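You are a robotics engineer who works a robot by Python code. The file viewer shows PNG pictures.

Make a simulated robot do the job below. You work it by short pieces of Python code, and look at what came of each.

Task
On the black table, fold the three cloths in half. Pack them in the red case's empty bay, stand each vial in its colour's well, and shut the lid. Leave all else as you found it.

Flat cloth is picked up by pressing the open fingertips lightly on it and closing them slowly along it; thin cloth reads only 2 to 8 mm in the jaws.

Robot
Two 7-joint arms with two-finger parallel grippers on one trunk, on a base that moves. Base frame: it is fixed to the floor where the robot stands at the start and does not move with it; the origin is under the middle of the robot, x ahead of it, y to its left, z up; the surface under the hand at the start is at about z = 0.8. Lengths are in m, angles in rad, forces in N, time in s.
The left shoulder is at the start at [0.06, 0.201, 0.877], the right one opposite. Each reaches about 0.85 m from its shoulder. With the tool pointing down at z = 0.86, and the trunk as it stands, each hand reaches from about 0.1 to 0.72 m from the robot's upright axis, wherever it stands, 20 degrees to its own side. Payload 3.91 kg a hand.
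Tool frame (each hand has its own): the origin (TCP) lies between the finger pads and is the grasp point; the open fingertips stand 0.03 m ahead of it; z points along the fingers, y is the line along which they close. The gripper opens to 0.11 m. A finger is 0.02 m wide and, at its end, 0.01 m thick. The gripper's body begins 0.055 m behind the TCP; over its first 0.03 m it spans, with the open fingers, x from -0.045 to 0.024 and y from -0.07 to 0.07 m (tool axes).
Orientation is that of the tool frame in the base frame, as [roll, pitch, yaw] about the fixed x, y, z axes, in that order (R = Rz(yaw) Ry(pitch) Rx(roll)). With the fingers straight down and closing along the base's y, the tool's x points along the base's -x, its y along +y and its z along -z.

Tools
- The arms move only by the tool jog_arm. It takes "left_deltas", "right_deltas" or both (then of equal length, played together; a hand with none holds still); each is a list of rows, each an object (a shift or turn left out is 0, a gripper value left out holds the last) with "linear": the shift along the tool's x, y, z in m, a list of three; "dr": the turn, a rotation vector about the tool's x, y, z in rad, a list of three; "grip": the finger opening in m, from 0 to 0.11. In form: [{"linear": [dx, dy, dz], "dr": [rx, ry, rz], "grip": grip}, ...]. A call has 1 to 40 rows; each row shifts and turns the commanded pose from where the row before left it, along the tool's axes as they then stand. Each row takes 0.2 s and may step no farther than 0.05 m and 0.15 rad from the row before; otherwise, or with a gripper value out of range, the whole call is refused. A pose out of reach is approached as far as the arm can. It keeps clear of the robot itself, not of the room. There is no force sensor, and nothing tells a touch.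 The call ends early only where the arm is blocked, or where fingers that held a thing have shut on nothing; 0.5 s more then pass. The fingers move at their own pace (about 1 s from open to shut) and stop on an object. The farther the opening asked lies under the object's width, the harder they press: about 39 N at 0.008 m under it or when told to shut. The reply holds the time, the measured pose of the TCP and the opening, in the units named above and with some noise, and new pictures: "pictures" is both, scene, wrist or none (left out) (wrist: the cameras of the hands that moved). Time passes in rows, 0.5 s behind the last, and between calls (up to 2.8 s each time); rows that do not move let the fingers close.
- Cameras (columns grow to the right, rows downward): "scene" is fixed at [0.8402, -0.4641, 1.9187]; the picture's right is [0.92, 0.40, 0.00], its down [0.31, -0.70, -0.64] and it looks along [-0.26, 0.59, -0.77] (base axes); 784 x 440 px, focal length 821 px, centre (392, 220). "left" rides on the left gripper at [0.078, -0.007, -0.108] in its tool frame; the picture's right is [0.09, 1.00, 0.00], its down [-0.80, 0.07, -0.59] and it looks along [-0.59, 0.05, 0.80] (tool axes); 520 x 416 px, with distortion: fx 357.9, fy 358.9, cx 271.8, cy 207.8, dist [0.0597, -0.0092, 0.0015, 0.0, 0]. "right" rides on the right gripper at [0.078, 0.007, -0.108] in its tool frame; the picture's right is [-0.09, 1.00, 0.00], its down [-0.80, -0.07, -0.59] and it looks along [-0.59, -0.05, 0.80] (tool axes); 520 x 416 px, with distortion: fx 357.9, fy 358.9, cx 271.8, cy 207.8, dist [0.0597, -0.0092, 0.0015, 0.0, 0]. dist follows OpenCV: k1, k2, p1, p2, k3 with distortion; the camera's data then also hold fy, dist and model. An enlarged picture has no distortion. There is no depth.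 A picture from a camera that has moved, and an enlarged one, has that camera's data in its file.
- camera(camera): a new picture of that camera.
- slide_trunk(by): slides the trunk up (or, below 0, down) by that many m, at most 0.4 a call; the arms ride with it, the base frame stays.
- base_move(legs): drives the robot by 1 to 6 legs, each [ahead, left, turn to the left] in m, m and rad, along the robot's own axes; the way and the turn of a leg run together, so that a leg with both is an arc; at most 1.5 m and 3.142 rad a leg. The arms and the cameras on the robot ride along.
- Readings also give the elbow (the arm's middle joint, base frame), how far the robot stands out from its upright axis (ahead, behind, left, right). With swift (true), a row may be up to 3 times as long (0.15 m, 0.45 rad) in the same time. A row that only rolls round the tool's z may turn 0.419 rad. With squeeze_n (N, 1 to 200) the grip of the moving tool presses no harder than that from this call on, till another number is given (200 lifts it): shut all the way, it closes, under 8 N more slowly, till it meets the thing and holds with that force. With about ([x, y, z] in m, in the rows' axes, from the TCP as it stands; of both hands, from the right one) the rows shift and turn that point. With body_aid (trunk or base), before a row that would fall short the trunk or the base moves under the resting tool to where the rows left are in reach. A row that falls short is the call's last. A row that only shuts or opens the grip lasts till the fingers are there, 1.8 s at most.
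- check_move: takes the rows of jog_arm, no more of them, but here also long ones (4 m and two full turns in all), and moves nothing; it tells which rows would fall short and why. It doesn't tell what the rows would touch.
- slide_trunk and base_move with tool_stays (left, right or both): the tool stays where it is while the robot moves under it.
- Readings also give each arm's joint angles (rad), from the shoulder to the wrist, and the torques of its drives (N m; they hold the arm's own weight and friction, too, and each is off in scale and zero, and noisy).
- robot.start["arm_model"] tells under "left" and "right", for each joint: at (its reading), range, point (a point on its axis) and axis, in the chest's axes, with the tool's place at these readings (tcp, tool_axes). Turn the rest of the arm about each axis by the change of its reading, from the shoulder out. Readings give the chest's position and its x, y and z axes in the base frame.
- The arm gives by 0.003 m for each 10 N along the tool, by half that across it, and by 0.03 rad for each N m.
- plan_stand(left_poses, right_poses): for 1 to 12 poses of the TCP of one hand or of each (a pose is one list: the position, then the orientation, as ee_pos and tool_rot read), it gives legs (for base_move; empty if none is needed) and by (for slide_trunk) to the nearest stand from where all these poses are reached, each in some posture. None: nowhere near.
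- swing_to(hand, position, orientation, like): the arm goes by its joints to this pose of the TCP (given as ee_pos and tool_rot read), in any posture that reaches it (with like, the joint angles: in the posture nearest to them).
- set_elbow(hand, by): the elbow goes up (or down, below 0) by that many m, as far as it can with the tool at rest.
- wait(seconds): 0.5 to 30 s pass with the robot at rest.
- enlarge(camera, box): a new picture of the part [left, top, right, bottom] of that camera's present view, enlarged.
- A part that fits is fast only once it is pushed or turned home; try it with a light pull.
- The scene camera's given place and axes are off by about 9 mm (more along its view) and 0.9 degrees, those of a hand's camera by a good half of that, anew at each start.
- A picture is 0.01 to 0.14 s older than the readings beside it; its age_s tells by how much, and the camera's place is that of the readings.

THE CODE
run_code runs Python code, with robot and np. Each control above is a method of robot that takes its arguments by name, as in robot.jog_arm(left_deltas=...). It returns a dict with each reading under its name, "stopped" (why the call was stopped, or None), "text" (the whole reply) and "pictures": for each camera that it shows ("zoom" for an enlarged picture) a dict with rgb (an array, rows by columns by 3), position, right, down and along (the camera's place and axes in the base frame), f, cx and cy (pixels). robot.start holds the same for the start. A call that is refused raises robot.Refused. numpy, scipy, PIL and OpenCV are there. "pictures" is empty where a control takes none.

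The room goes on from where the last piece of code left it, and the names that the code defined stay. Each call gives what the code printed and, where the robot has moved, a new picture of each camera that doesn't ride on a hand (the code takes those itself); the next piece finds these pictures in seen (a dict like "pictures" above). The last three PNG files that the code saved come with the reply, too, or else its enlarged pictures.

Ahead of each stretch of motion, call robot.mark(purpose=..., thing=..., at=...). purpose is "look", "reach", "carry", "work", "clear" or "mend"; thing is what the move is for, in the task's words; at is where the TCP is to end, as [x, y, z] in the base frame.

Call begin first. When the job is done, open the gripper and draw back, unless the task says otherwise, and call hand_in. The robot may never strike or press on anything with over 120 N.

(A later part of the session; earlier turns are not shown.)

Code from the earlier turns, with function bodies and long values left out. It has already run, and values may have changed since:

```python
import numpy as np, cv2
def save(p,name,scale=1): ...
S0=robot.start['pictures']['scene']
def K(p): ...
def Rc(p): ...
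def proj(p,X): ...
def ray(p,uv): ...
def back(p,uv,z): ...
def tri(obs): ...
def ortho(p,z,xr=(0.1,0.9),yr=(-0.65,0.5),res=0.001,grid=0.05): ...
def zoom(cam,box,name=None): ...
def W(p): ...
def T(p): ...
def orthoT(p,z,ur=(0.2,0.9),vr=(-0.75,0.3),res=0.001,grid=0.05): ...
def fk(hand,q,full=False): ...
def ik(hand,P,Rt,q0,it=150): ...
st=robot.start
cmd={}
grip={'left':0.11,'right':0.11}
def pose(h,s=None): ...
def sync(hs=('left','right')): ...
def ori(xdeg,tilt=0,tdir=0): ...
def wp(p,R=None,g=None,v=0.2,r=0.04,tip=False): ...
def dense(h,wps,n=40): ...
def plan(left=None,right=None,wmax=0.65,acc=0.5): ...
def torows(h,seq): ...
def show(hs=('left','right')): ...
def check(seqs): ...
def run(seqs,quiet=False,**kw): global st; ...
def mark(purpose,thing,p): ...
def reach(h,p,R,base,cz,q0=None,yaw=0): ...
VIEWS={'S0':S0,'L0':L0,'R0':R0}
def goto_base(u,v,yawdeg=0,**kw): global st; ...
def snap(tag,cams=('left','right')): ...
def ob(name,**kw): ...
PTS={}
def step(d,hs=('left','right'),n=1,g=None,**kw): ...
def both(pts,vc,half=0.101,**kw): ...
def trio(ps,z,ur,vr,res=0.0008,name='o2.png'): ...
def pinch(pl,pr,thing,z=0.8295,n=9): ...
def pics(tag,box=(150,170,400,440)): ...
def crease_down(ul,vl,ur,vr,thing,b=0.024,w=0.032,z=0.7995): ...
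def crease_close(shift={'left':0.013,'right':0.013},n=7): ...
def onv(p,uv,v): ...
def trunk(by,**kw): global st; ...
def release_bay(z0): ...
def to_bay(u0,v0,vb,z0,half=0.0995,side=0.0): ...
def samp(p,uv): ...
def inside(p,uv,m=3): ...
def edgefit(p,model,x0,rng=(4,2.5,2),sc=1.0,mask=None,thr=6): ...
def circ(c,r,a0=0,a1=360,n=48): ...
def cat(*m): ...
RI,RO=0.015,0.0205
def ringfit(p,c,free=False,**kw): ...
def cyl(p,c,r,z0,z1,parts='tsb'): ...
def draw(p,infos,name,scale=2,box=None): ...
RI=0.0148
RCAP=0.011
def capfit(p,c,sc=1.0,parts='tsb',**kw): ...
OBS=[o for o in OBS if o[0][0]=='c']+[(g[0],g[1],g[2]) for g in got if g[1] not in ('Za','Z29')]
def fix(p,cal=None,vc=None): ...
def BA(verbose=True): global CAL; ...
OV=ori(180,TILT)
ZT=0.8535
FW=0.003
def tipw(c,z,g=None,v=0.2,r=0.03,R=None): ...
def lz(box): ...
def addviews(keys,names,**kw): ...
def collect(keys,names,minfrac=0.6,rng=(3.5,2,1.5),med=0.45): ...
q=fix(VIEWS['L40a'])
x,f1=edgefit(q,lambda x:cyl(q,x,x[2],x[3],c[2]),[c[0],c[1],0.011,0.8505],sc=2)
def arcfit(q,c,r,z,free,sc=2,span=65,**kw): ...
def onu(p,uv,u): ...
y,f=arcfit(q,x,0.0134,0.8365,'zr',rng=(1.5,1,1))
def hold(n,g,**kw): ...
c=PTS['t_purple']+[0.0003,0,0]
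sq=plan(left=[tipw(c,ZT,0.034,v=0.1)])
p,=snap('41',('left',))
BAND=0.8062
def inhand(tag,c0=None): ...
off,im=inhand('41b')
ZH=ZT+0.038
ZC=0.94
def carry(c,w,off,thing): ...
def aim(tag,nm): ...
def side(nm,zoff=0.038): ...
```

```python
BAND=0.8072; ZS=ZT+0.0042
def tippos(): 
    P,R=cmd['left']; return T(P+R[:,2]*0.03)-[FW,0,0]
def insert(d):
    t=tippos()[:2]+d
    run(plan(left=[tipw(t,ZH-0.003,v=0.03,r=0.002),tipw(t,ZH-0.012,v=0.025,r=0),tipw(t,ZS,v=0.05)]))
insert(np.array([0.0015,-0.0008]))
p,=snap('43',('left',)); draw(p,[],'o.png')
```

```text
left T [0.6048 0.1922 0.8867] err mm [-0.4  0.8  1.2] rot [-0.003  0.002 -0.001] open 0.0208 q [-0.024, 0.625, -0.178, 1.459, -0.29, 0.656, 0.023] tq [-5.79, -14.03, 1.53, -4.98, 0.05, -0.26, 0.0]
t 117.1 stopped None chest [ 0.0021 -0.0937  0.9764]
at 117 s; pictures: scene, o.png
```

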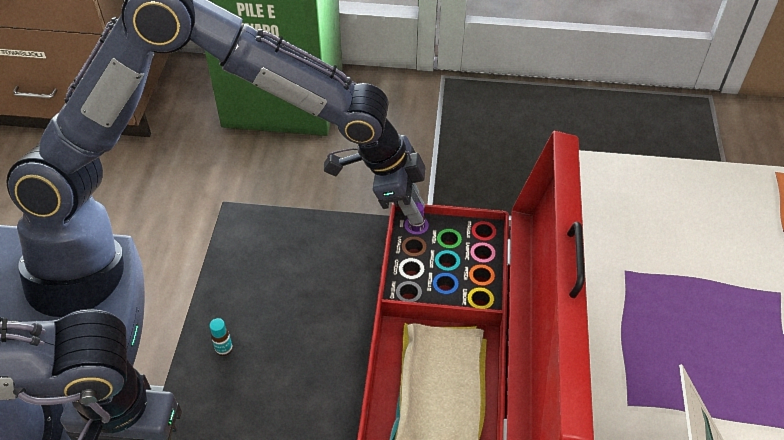

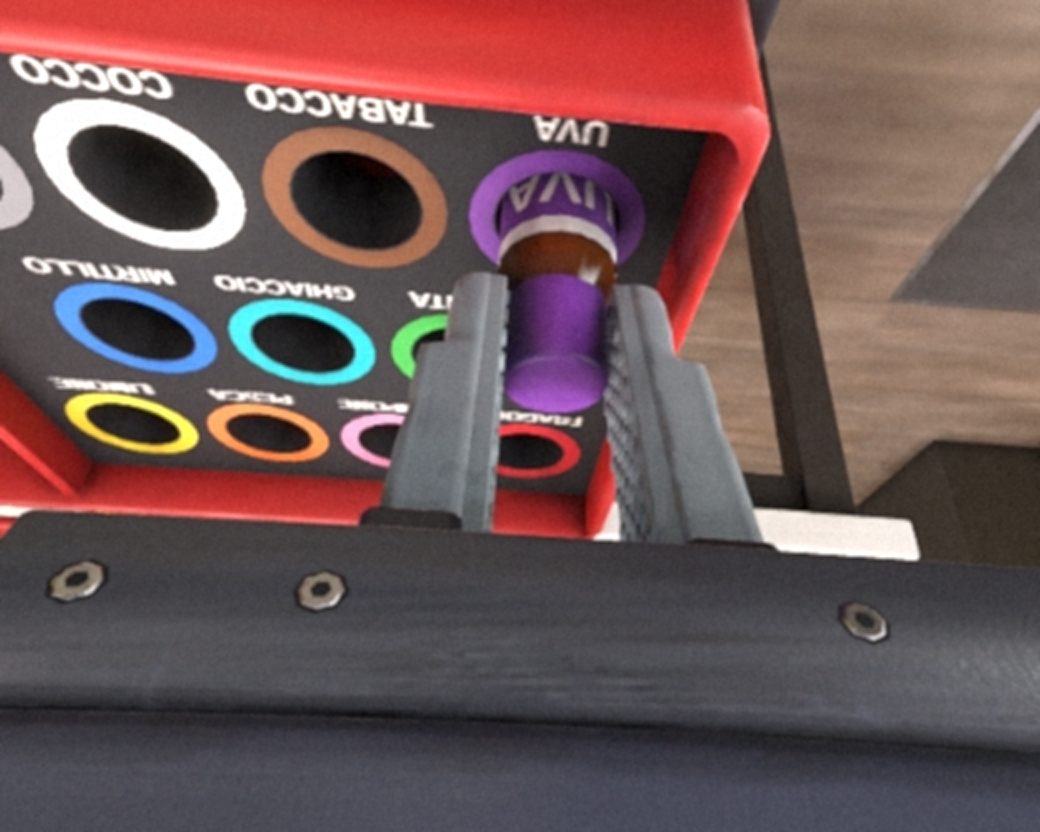

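```python
ZS=ZT+0.005
def release(thing,zup=0.895):
    t=tippos(); mark('clear',thing,[t[0]-0.008,t[1],zup+0.028])
    P,R=cmd['left']; grip['left']=0.031; sq=plan(left=[tipw(t,zup,0.031,v=0.12)]); grip['left']=0.0
    sq['left']=[(P,R,0.031)]+sq['left']; run(sq,quiet=True)
def fetch(c,thing,zc=0.925):
    t=tippos(); d=np.array(c[:2])-t[:2]; d/=np.linalg.norm(d)
    sq=plan(left=[tipw(t[:2]+d*0.04,zc,0.036,v=0.2,r=0.03),tipw(c,zc,0.036,v=0.22,r=0.035),tipw(c,ZT,0.036,v=0.11)]); sq['left']+=[(sq['left'][-1][0],sq['left'][-1][1],0.0)]
    txt=check(sq); print(len(sq['left']),txt); assert 'every row' in txt
    mark('reach',thing,T(sq['left'][-1][0])); run(sq,squeeze_n=12)
release('purple vial')
c=PTS['t_teal']+[0.001,0,0]
fetch(c,'teal vial')
off,im=inhand('44'); save(im,'o2.png')
```

```text
14 every row is in reach
left T [ 0.3291 -0.0614  0.8815] err mm [-0.2  0.   0.2] rot [ 0.003 -0.002 -0.   ] open 0.0211 q [-0.944, 0.408, -0.176, 2.279, -0.873, 0.597, 1.478] tq [-2.28, -7.13, 0.81, -4.13, -0.16, 0.05, -0.05]
t 123.5 stopped None chest [ 0.0015 -0.0942  0.9763]
in hand (mm): cap [1.9 0.3] 30 mid [1.7 0.1] 40 foot [ 0.8 -0.6] 40
at 124 s; pictures: scene, o2.png
```

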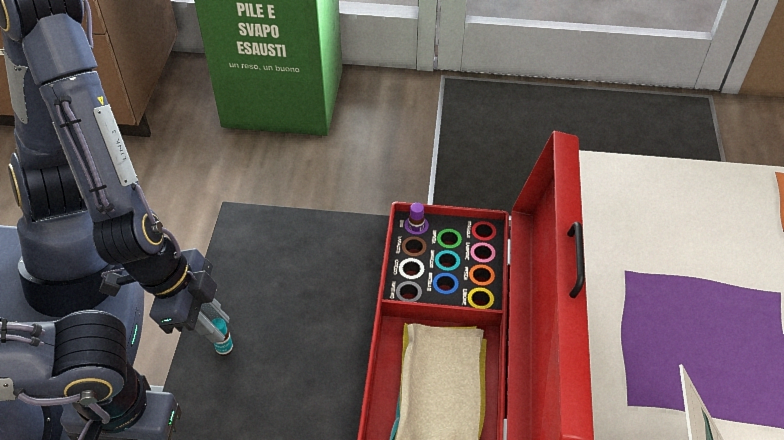

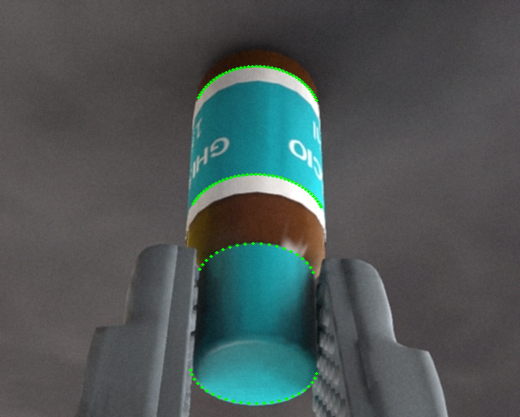

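```python
carry(c,PTS['w_teal']-[0,0.0006,0],off,'teal vial')
d=aim('45','teal'); side('teal')
```

```text
16 every row is in reach
left T [0.6619 0.1236 0.9194] err mm [-0.   1.2  0.1] rot [ 0.003 -0.002  0.002] open 0.021 q [-0.141, 0.766, -0.14, 1.182, -0.34, 0.841, 0.168] tq [-6.92, -17.3, 1.66, -6.64, 0.01, -0.37, 0.0]
t 127.3 stopped None chest [ 0.0024 -0.0938  0.9763]
in hand (mm): cap [1.8 0.2] 31 mid [ 1.6 -0.1] 40 foot [ 0.8 -0.6] 40
ring [0.6711 0.1222] [ 0.1 -0.2] 70 70 foot [0.6711 0.1232 0.8453] to go (mm) [-0. -1.]
scene: ring [0.671  0.1225] foot [0.6711 0.1234] 40 to go [-0.1 -0.9]
at 127 s; pictures: scene, o.png, o2.png
```

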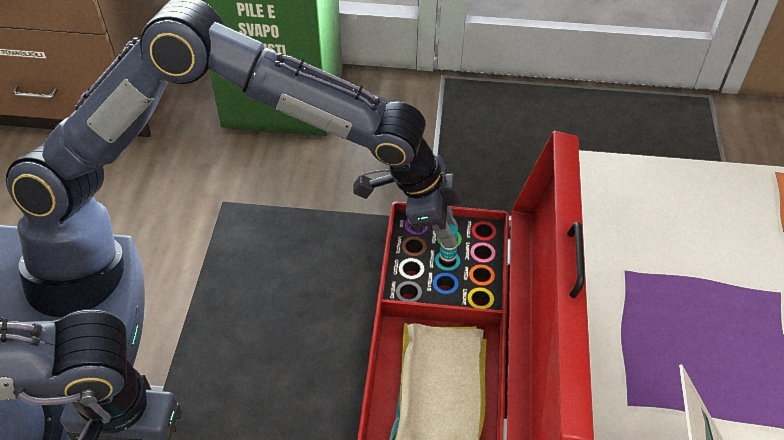

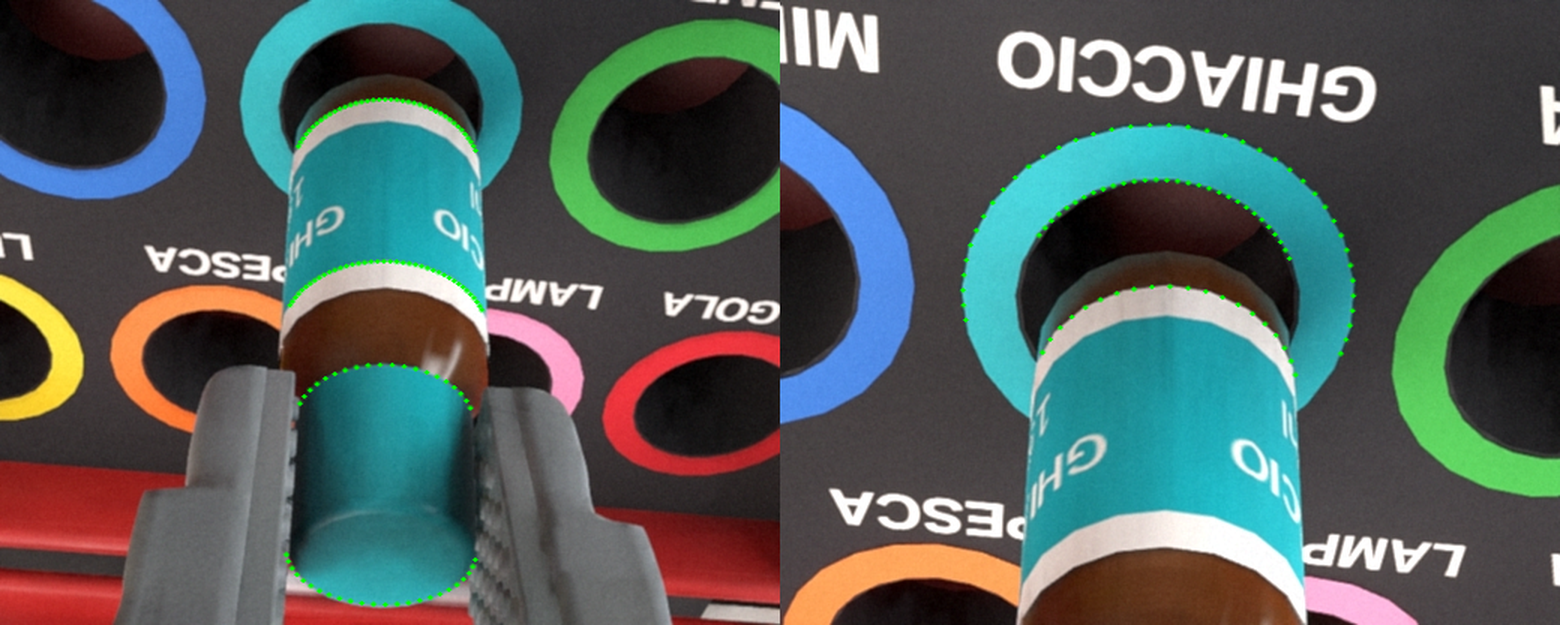

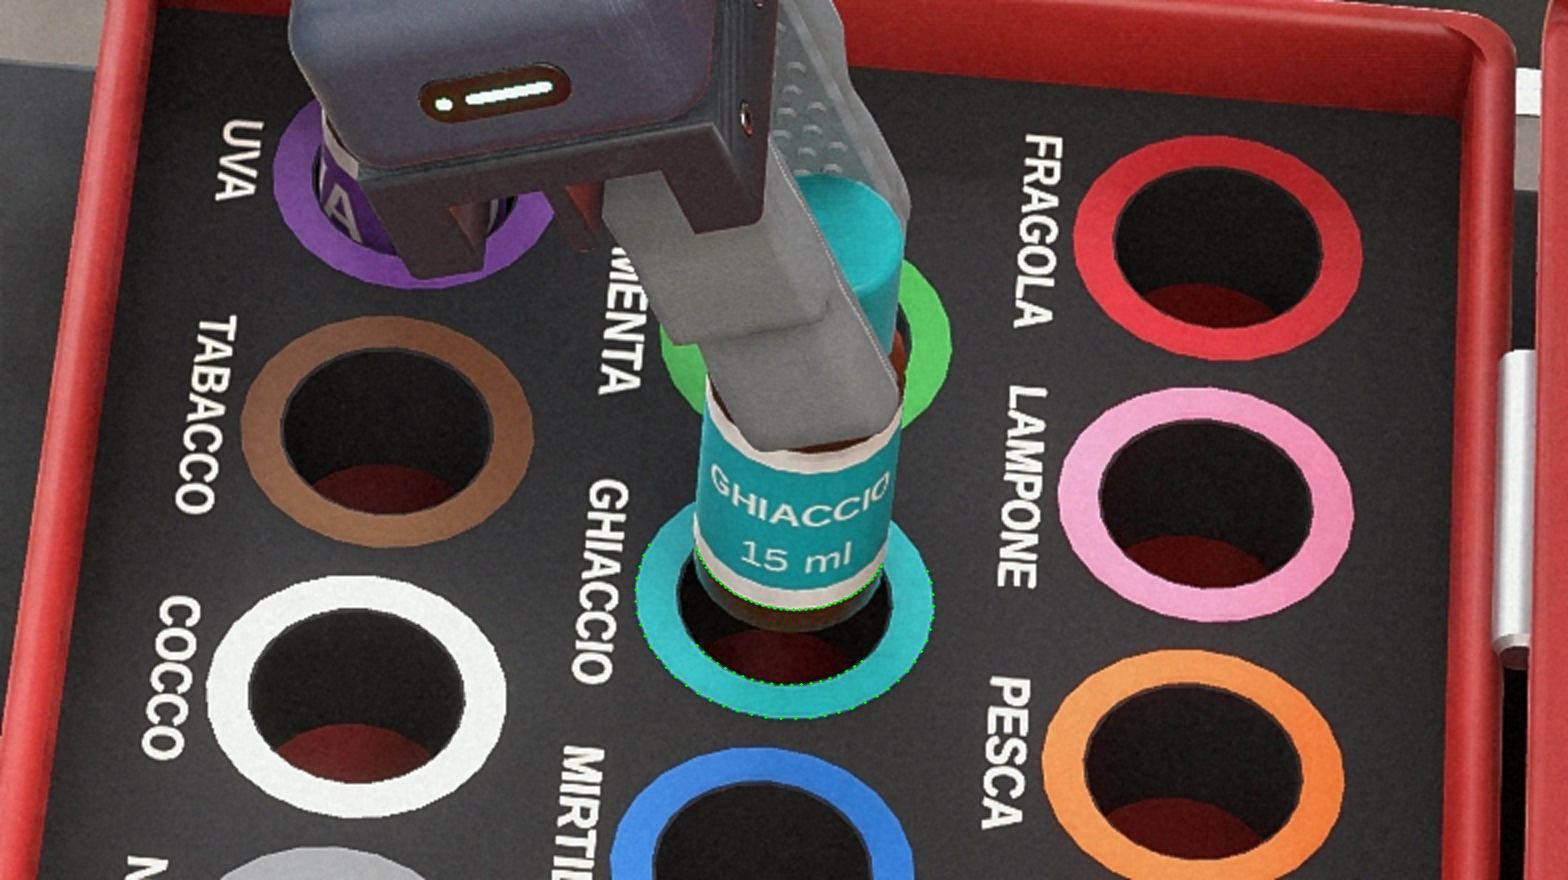

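```python
insert(np.array([0.0,-0.00095]))
e=T(pose('left')[0]-cmd['left'][0])
if abs(e[2])<0.002: release('teal vial')
for cz in (1.056,):
  for n in ('t_blue','t_brown','t_white','t_green','w_red','w_grey','w_brown'):
    for z in (ZT,0.944):
        p=np.array([PTS[n][0]+FW,PTS[n][1],z])-T(OV[:,2])*0.03
        print(n,z,*reach('left',p,OV,(0.0,-0.287),cz,st['left_joint angles'],yaw=-17.5))
zoom('scene',(370,185,560,330),'z.png');
```

```text
left T [0.6617 0.1228 0.8873] err mm [-0.2  1.4  1. ] rot [ 0.003 -0.002  0.002] open 0.021 q [-0.127, 0.805, -0.148, 1.22, -0.346, 0.763, 0.18] tq [-7.22, -17.19, 1.71, -6.1, -0.04, -0.44, 0.01]
t 128.7 stopped None chest [ 0.0024 -0.0939  0.9763]
t_blue 0.8535 [-0.1984  1.2677 -0.2621  0.6903 -0.3144  0.9001  0.5582] 0.00010495088721766503
t_blue 0.944 [-0.2335  1.1679 -0.2429  0.6054 -0.3124  1.088   0.5163] 0.0001643051896147033
t_brown 0.8535 [-0.4432  1.2615 -0.3123  0.8695 -0.3411  0.8554  0.8177] 4.052919344104232e-05
t_brown 0.944 [-0.4723  1.1462 -0.2839  0.7997 -0.3436  1.0404  0.7674] 3.272249810436081e-05
t_white 0.8535 [-0.6492  0.9509 -0.4517  1.6122 -0.4282  0.4865  1.0131] 1.303850100593216e-05
t_white 0.944 [-0.6639  0.766  -0.388   1.5611 -0.4514  0.7212  0.9634] 0.00010964214726049754
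t_green 0.8535 [-0.2525  1.0549 -0.3138  1.139  -0.3521  0.6719  0.6226] 5.4042640563961156e-05
t_green 0.944 [-0.2892  0.9232 -0.2855  1.0811 -0.3515  0.8664  0.5799] 2.46368150443811e-05
w_red 0.8535 [ 0.7944  0.949   0.0079  0.7179 -0.0654  0.8908 -0.5264] 0.00011301386241111108
w_red 0.944 [ 0.7362  0.8461 -0.0504  0.6357 -0.0285  1.0775 -0.5129] 0.0001343819203598561
w_grey 0.8535 [ 0.5847  0.5457 -0.0914  1.6368 -0.1973  0.3943 -0.2492] 2.4533197917948747e-05
w_grey 0.944 [ 0.4587  0.3808 -0.1751  1.5852 -0.1438  0.618  -0.2699] 3.457718499325616e-05
w_brown 0.8535 [ 0.837   0.5893  0.0136  1.4486 -0.0646  0.5186 -0.542 ] 0.00016071344947845057
w_brown 0.944 [ 0.7032  0.4385 -0.1119  1.3956  0.0034  0.7253 -0.5528] 2.254590599155343e-05
at 130 s; pictures: scene, z.png
```

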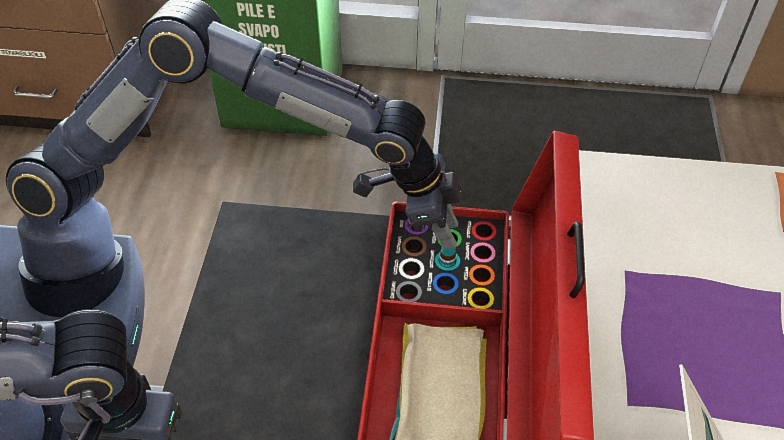

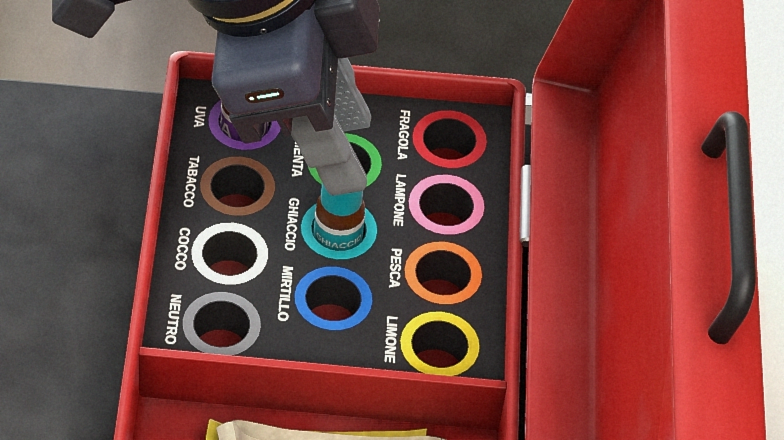

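```python
mark('reach','green vial',[0.699,-0.323,0.881])
trunk(0.08)
p,=snap('46',('left',)); save(p,'o0.png',2)
goto_base(0.0,-0.287,-17.5); show()
p,=snap('47',('left',)); save(p,'o.png',2)
```

```text
leg [0.028792493599300802, -0.19152974893312041, -0.308] base T [-0.0012 -0.2858  0.    ] -17.385408440973833 None [0.68, 0.29, 0.32, 0.39]
left T [ 0.6958 -0.281   1.0037] err mm [0. 0. 0.] rot [0. 0. 0.] open 0.031 q [-0.136, 0.761, -0.126, 1.175, -0.346, 0.857, 0.171] tq [-6.66, -16.41, 1.73, -6.46, -0.05, -0.39, 0.0]
right T [ 0.246  -0.6015  1.0908] err mm [0. 0. 0.] rot [0. 0. 0.] open 0.0318 q [-0.093, -0.066, 0.12, 1.97, -0.347, 1.323, -1.253] tq [-2.37, -4.3, 2.26, -7.19, 0.03, -0.04, -0.06]
t 133.5 stopped None chest [ 0.002  -0.2876  1.0557]
at 134 s; pictures: scene, o0.png, o.png
```

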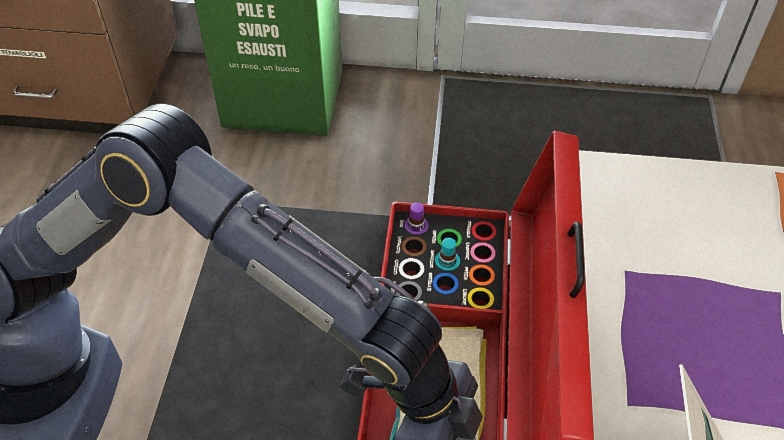

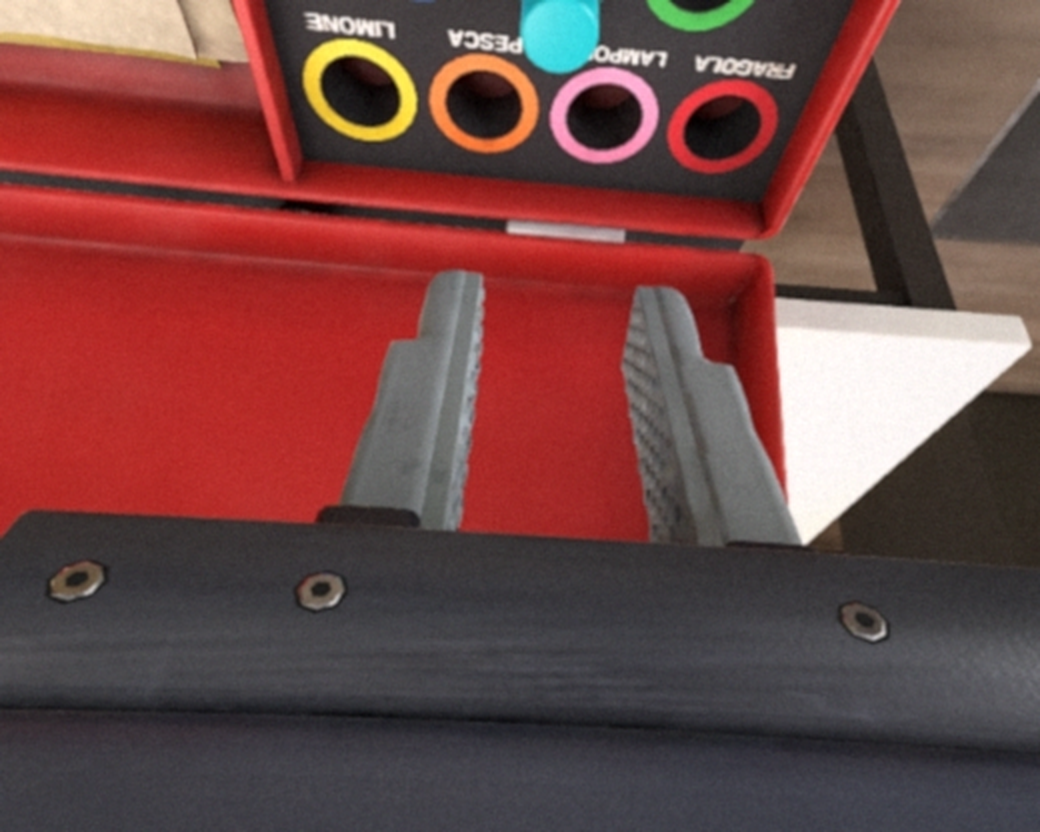

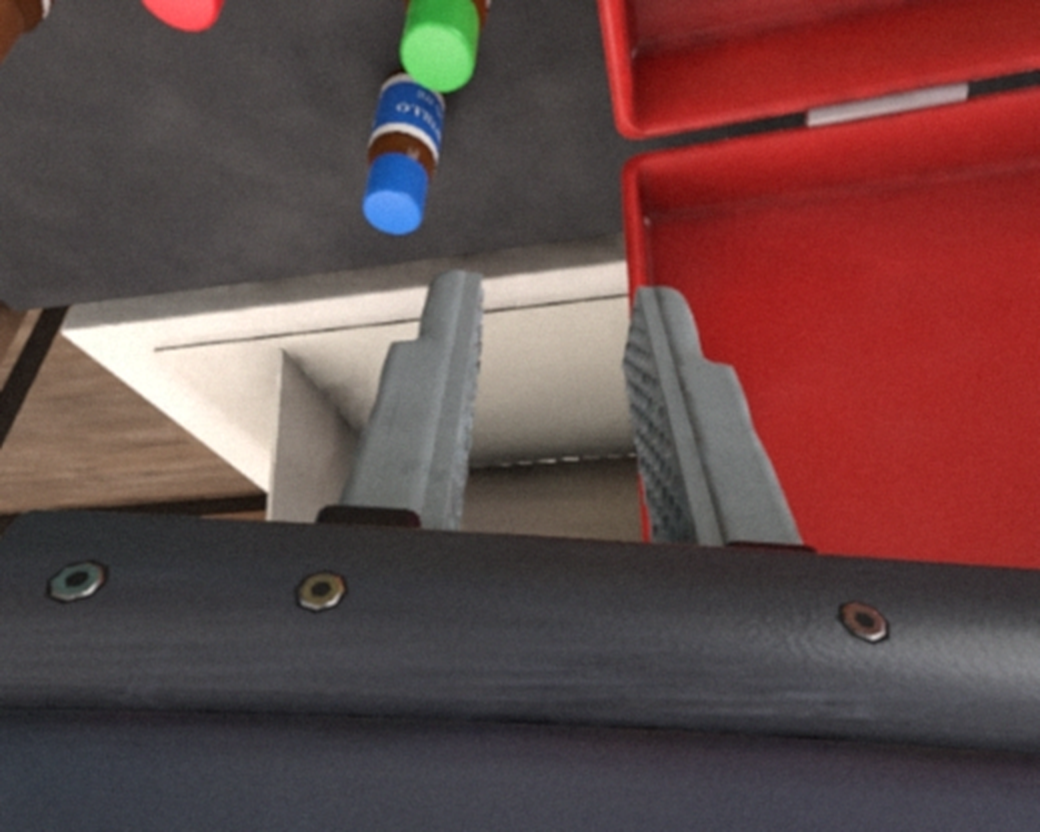

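```python
VIEWS['L47a']=lz((150,0,290,130))
addviews(['L47a','L46'],['t_blue','t_green','t_teal']+['w_'+n for n in ('yellow','orange','pink','red')][:4],minfrac=0.5)
OBS=[o for o in OBS if not (o[0]=='t_teal' and o[1]=='L46')]
BA(False); 
for n in PTS:
    if n[0]=='t': print(n,PTS[n])
def grab(c,thing,via):
    sq=plan(left=via+[tipw(c,0.925,0.036,v=0.22,r=0.035),tipw(c,ZT,0.036,v=0.11)]); sq['left']+=[(sq['left'][-1][0],sq['left'][-1][1],0.0)]
    txt=check(sq); print(len(sq['left']),txt); assert 'every row' in txt
    mark('reach',thing,T(sq['left'][-1][0])); run(sq,squeeze_n=12)
c=PTS['t_green']+[0.001,0,0]
grab(c,'green vial',[])
off,im=inhand('48'); save(im,'o2.png')
```

```text
[('t_blue', 'L47a', [0.6, 0.2], 1.0), ('t_green', 'L47a', [-0.2, -0.3], 0.75), ('w_yellow', 'L46', [0.3, -0.3], 1.0), ('w_orange', 'L46', [0.2, -0.3], 1.0), ('w_pink', 'L46', [0.2, -0.2], 1.0), ('w_red', 'L46', [0.2, -0.1], 0.99)]
t_grey [ 0.6106 -0.3125  0.8698]
t_purple [ 0.4916 -0.0672  0.8697]
t_teal [ 0.3365 -0.0614  0.8698]
t_white [ 0.5583 -0.3875  0.8698]
t_brown [ 0.6765 -0.4623  0.8698]
t_red [ 0.6751 -0.3886  0.8699]
t_pink [ 0.6069 -0.3842  0.8698]
t_blue [ 0.7609 -0.3612  0.8697]
t_green [ 0.7068 -0.3233  0.8698]
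8 every row is in reach
left T [ 0.6991 -0.3234  0.8817] err mm [-0.4 -0.1  0.4] rot [-0.001  0.003  0.002] open 0.021 q [-0.251, 1.042, -0.3, 1.15, -0.37, 0.675, 0.637] tq [-7.62, -18.44, 0.62, -6.18, -0.12, -0.38, -0.04]
t 137.0 stopped None chest [ 0.0023 -0.2875  1.0557]
in hand (mm): cap [-0.1  0. ] 34 mid [-0.2 -0. ] 40 foot [-0.6 -0.3] 40
at 137 s; pictures: scene, o2.png
```

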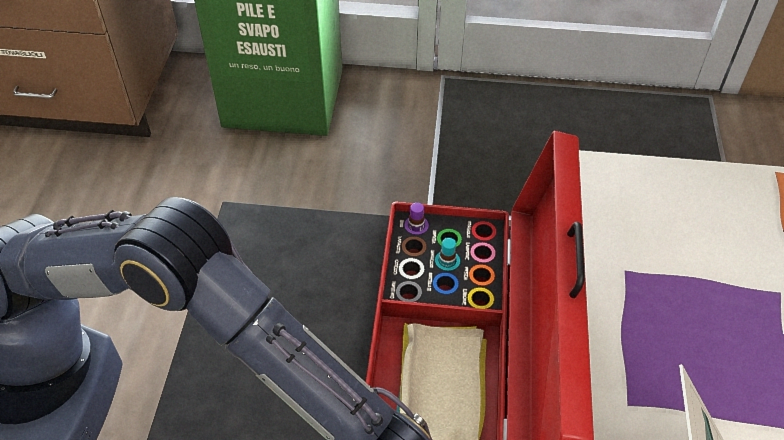

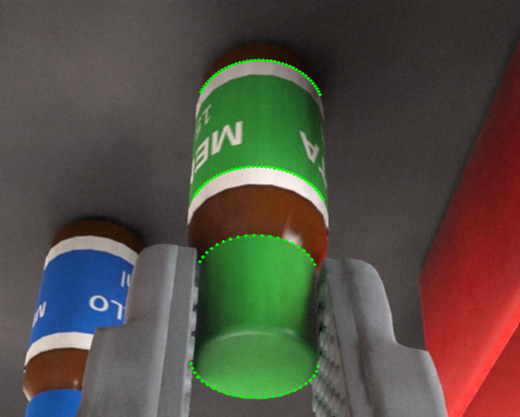

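```python
ZC=0.945
carry(c,PTS['w_green']-[0,0.0008,0],off,'green vial')
d=aim('49','green')
```

```text
18 every row is in reach
left T [0.6628 0.1671 0.9189] err mm [-0.9 -0.9 -0.4] rot [-0.003 -0.002  0.001] open 0.021 q [0.757, 0.668, -0.056, 1.147, -0.009, 0.74, -0.548] tq [-5.11, -19.68, 1.47, -5.81, 0.07, -0.46, 0.03]
t 141.6 stopped None chest [ 0.002  -0.2862  1.0557]
in hand (mm): cap [-0.2  0.3] 34 mid [-0.2  0.2] 40 foot [-0.6 -0. ] 40
ring [0.6712 0.1683] [-0.1 -0.2] 70 70 foot [0.6706 0.1668 0.8448] to go (mm) [0.6 1.5]
at 142 s; pictures: scene, o.png
```

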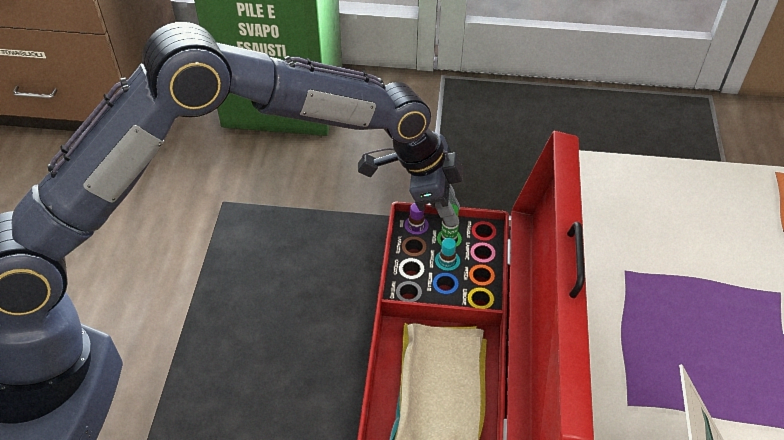

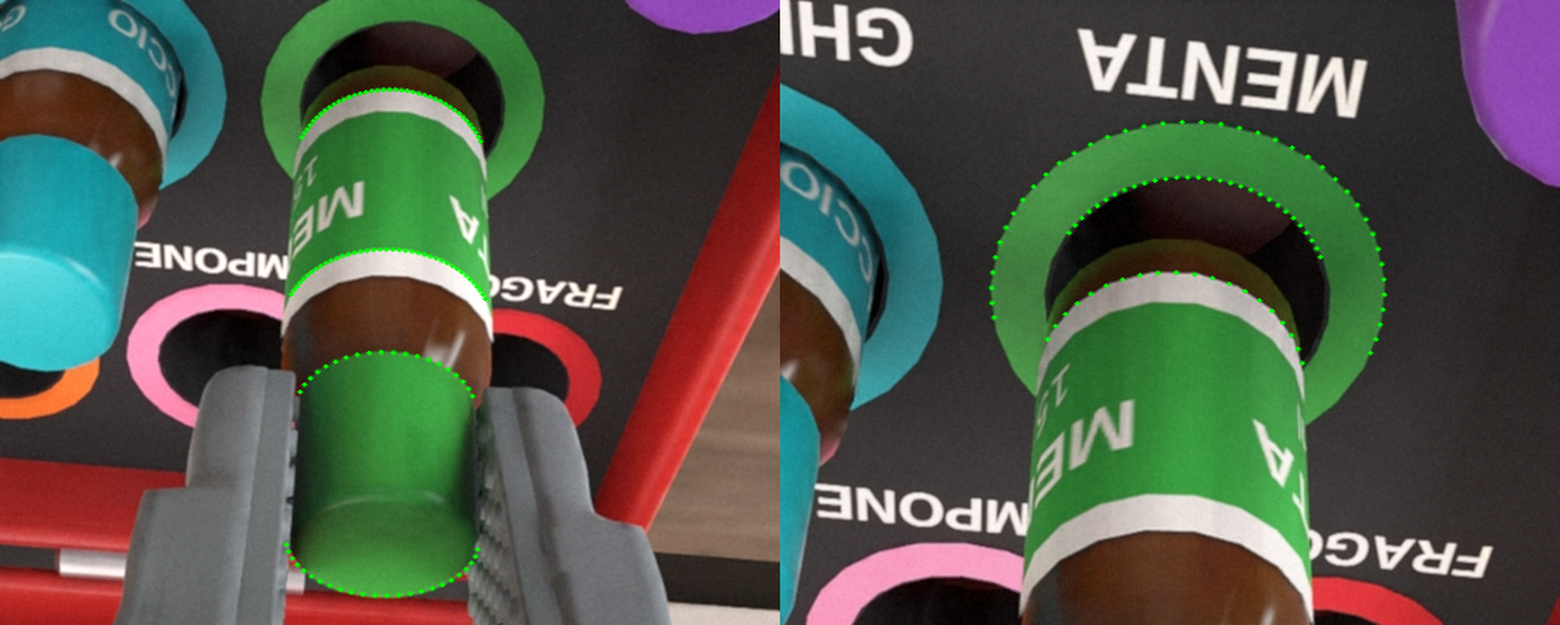

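```python
BIAS=np.array([0.0006,0.0006,0])
def capoff(tag):
    z=lz((210,30,350,210)); P,R=z['tcp']; q=fix(z); Pn=W([0.5,0,ZT])-OV[:,2]*0.03; M=OV@R.T
    q2=dict(q); q2['position']=Pn+M@(q['position']-P)
    for k in ('right','down','along'): q2[k]=M@q[k]
    c=np.array([0.5-FW,0,0.8697]); xc,fc=edgefit(q2,lambda x:cyl(q2,x,RCAP,c[2]-0.0192,c[2],'tb'),c[:2],sc=2,rng=(5,2,1.5)); return xc-c[:2],z
def seat(d,nm):
    a,_=capoff('a'); insert(d); b,z=capoff('b'); e=T(pose('left')[0]-cmd['left'][0]); print('slip mm',np.round((b-a)*1e3,1)); save(z,'o0.png')
    assert st['stopped'] is None and abs(e[2])<0.0025 and np.linalg.norm(b-a)<0.0015
    release(nm+' vial')
def nextv(nm,tag):
    global off,d,c
    c=PTS['t_'+nm]+[0.001,0,0]; fetch(c,nm+' vial'); assert 0.019<st['left_opening']<0.023
    off,im=inhand(tag); save(im,'o2.png'); assert np.linalg.norm(off)<0.004
    carry(c,PTS['w_'+nm]+BIAS,off,nm+' vial'); d=aim(tag+'x',nm)
seat(d,'green'); nextv('blue','50')
```

```text
left T [0.6641 0.1689 0.8875] err mm [-0.2 -0.6  1.2] rot [-0.001 -0.003  0.002] open 0.021 q [0.778, 0.723, -0.047, 1.148, 0.0, 0.681, -0.567] tq [-3.89, -17.46, 1.29, -5.46, 0.12, -0.28, -0.07]
t 142.9 stopped None chest [ 0.0019 -0.2861  1.0558]
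slip mm [ 0.2 -0.3]
18 every row is in reach
left T [ 0.7539 -0.3617  0.8821] err mm [ 0.3 -0.5  0.8] rot [0.003 0.004 0.001] open 0.0209 q [-0.222, 1.264, -0.318, 0.696, -0.253, 0.899, 0.539] tq [-8.12, -20.49, 0.82, -6.69, -0.07, -0.31, -0.02]
t 150.9 stopped None chest [ 0.0023 -0.2876  1.0557]
in hand (mm): cap [-0.2  0.1] 38 mid [-0.1  0.4] 40 foot [-0.5  1. ] 40
17 every row is in reach
left T [0.6636 0.0758 0.9186] err mm [ 0.1 -0.2 -0.7] rot [0.    0.004 0.   ] open 0.0209 q [0.52, 0.609, -0.166, 1.354, -0.066, 0.614, -0.347] tq [-5.7, -17.02, 1.11, -5.47, 0.06, -0.49, 0.02]
t 155.2 stopped None chest [ 0.0021 -0.2864  1.0557]
in hand (mm): cap [-0.4 -0. ] 36 mid [-0.3  0.3] 40 foot [-0.7  0.8] 40
ring [0.6705 0.0762] [-0.1 -0.1] 70 70 foot [0.6709 0.0766 0.8445] to go (mm) [-0.4 -0.4]
at 155 s; pictures: scene, o0.png, o2.png, o.png
```

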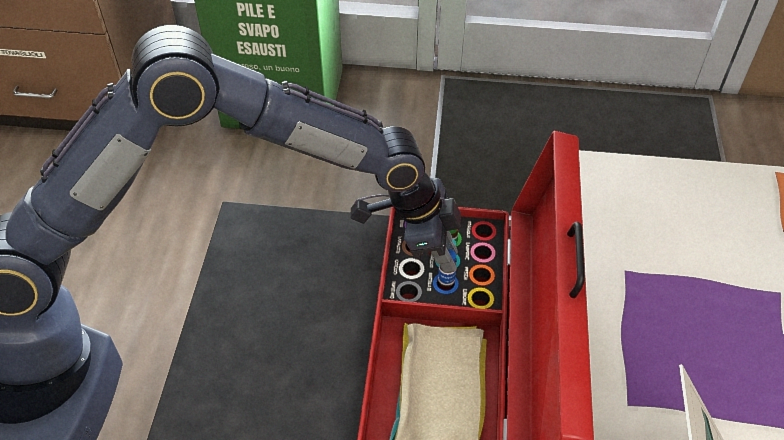

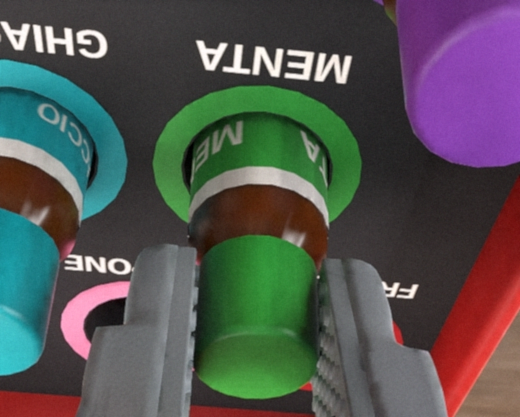

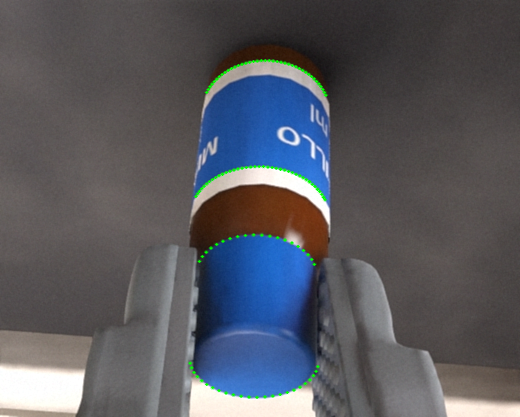

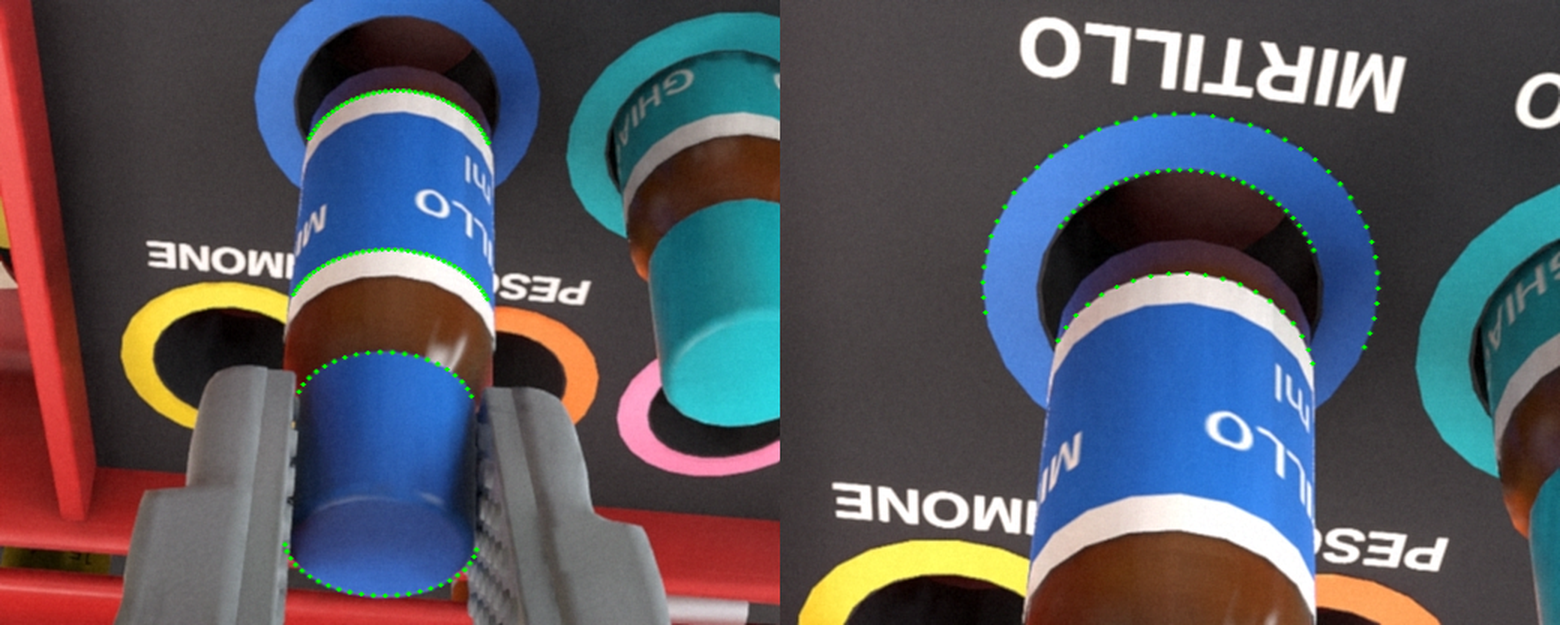

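```python
G1=lz((170,170,270,230)); save(G1,'o.png',2)
G2=lz((260,175,360,235)); save(G2,'o2.png',2)
p,=snap('51',('left',)); save(p,'o0.png',2.5)
```

```text
at 155 s; pictures: o.png, o2.png, o0.png
```

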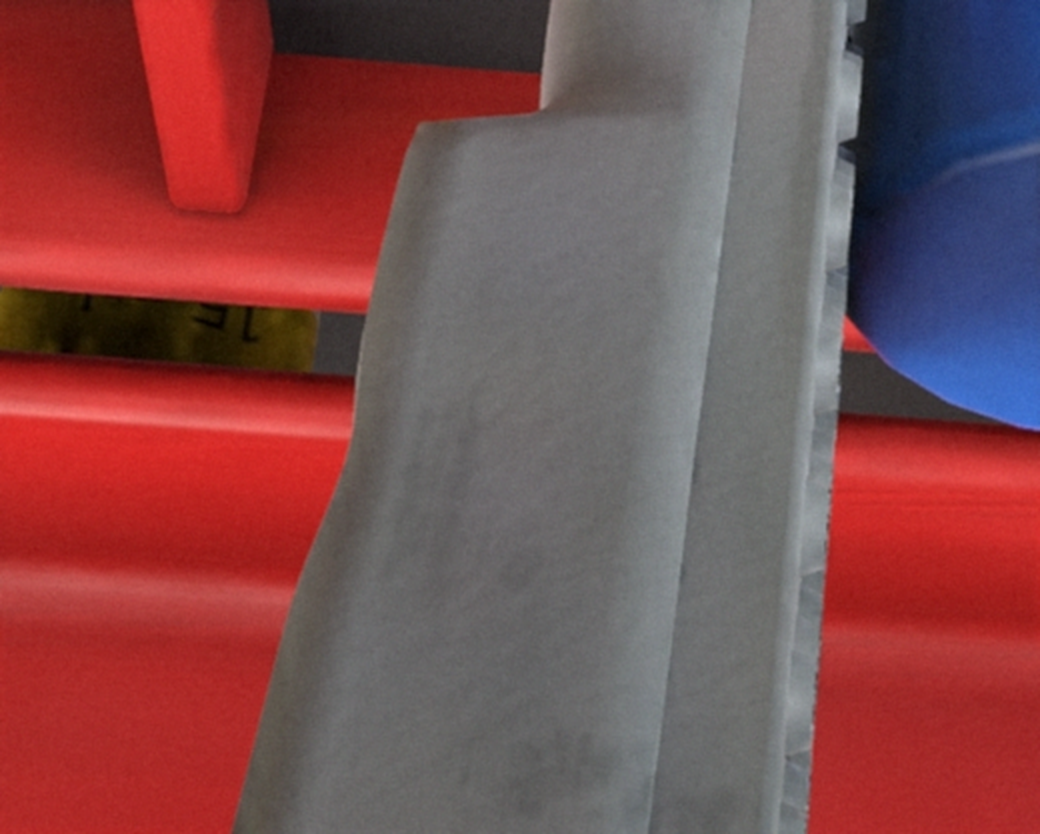

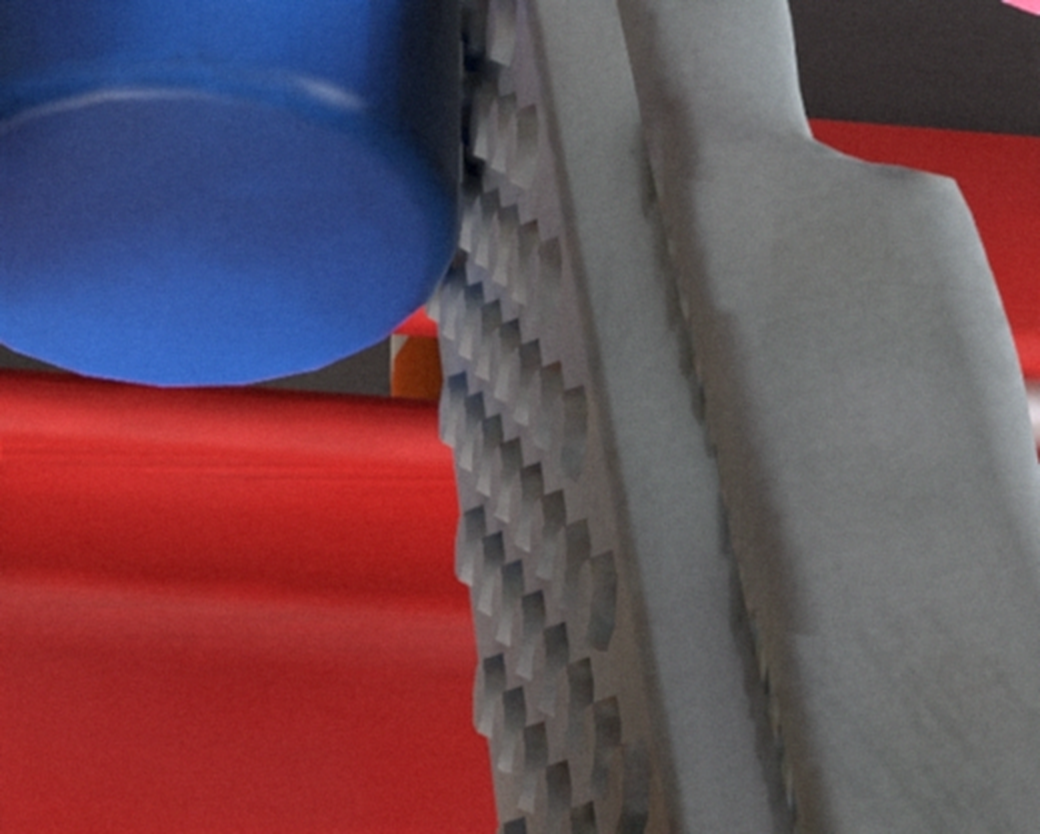

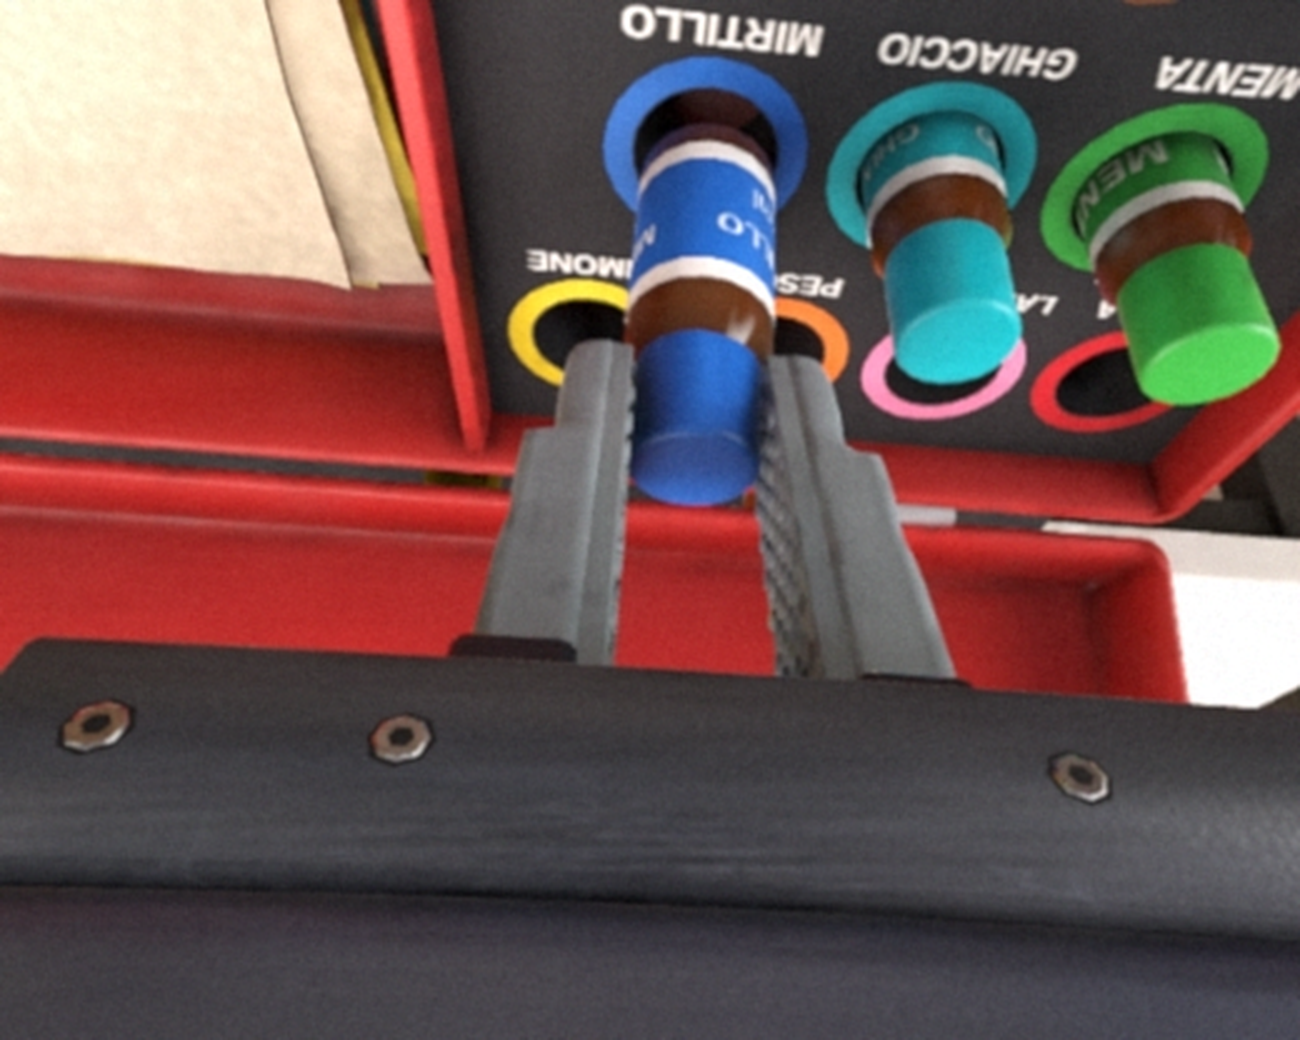

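```python
q=fix(VIEWS['L51']); g1=fix(G1); g2=fix(G2)
G3=lz((150,170,220,215)); save(G3,'o.png',2); g3=fix(G3)
o=T(q['position']); print('cam',o)
a=T(ray(q,(425/2.5,477/2.5))[0]); b=T(ray(g1,(318/2,340/2))[0])
ha=np.arctan2(a[1],a[0]); hb=np.arctan2(b[1],b[0]); D=0.0134/np.sin(abs(hb-ha)/2); hm=(ha+hb)/2
print('yellow',o[0]+D*np.cos(hm),o[1]+D*np.sin(hm),'z seen',o[2]+(D-0.0134)*a[2]/np.hypot(a[0],a[1]))
a=T(ray(g2,(390/2,365/2))[0]); print('orange edge ray',[o+a*(u-o[0])/a[0] for u in (0.82,0.84,0.86)])
print('table far edge',T(back(fix(VIEWS['L47']),(150,140),0.80)),T(back(fix(VIEWS['L47']),(10,154),0.80)),T(back(fix(VIEWS['L47']),(300,118),0.80)))
save(np.vstack([cv2.resize(VIEWS[k]['rgb'][r0:r1,c0:c1],(1200,int(1200*(r1-r0)/(c1-c0))),interpolation=cv2.INTER_CUBIC) for k,r0,r1,c0,c1 in [('L46',80,140,80,400),('L43',225,285,0,320),('L40',240,290,200,520)]]),'o2.png')
Zl=zoom('scene',(480,120,784,440),'z.png')
```

```text
cam [0.5527 0.0661 0.989 ]
yellow 0.8306441038252231 0.004996361518285933 z seen 0.8200813115808021
orange edge ray [array([0.82  , 0.106 , 0.8166]), array([0.84  , 0.109 , 0.8037]), array([0.86  , 0.112 , 0.7907])]
table far edge [ 0.8586 -0.4698  0.8   ] [ 0.8518 -0.6486  0.8   ] [ 0.8568 -0.2969  0.8   ]
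at 155 s; pictures: o.png, o2.png, z.png
```

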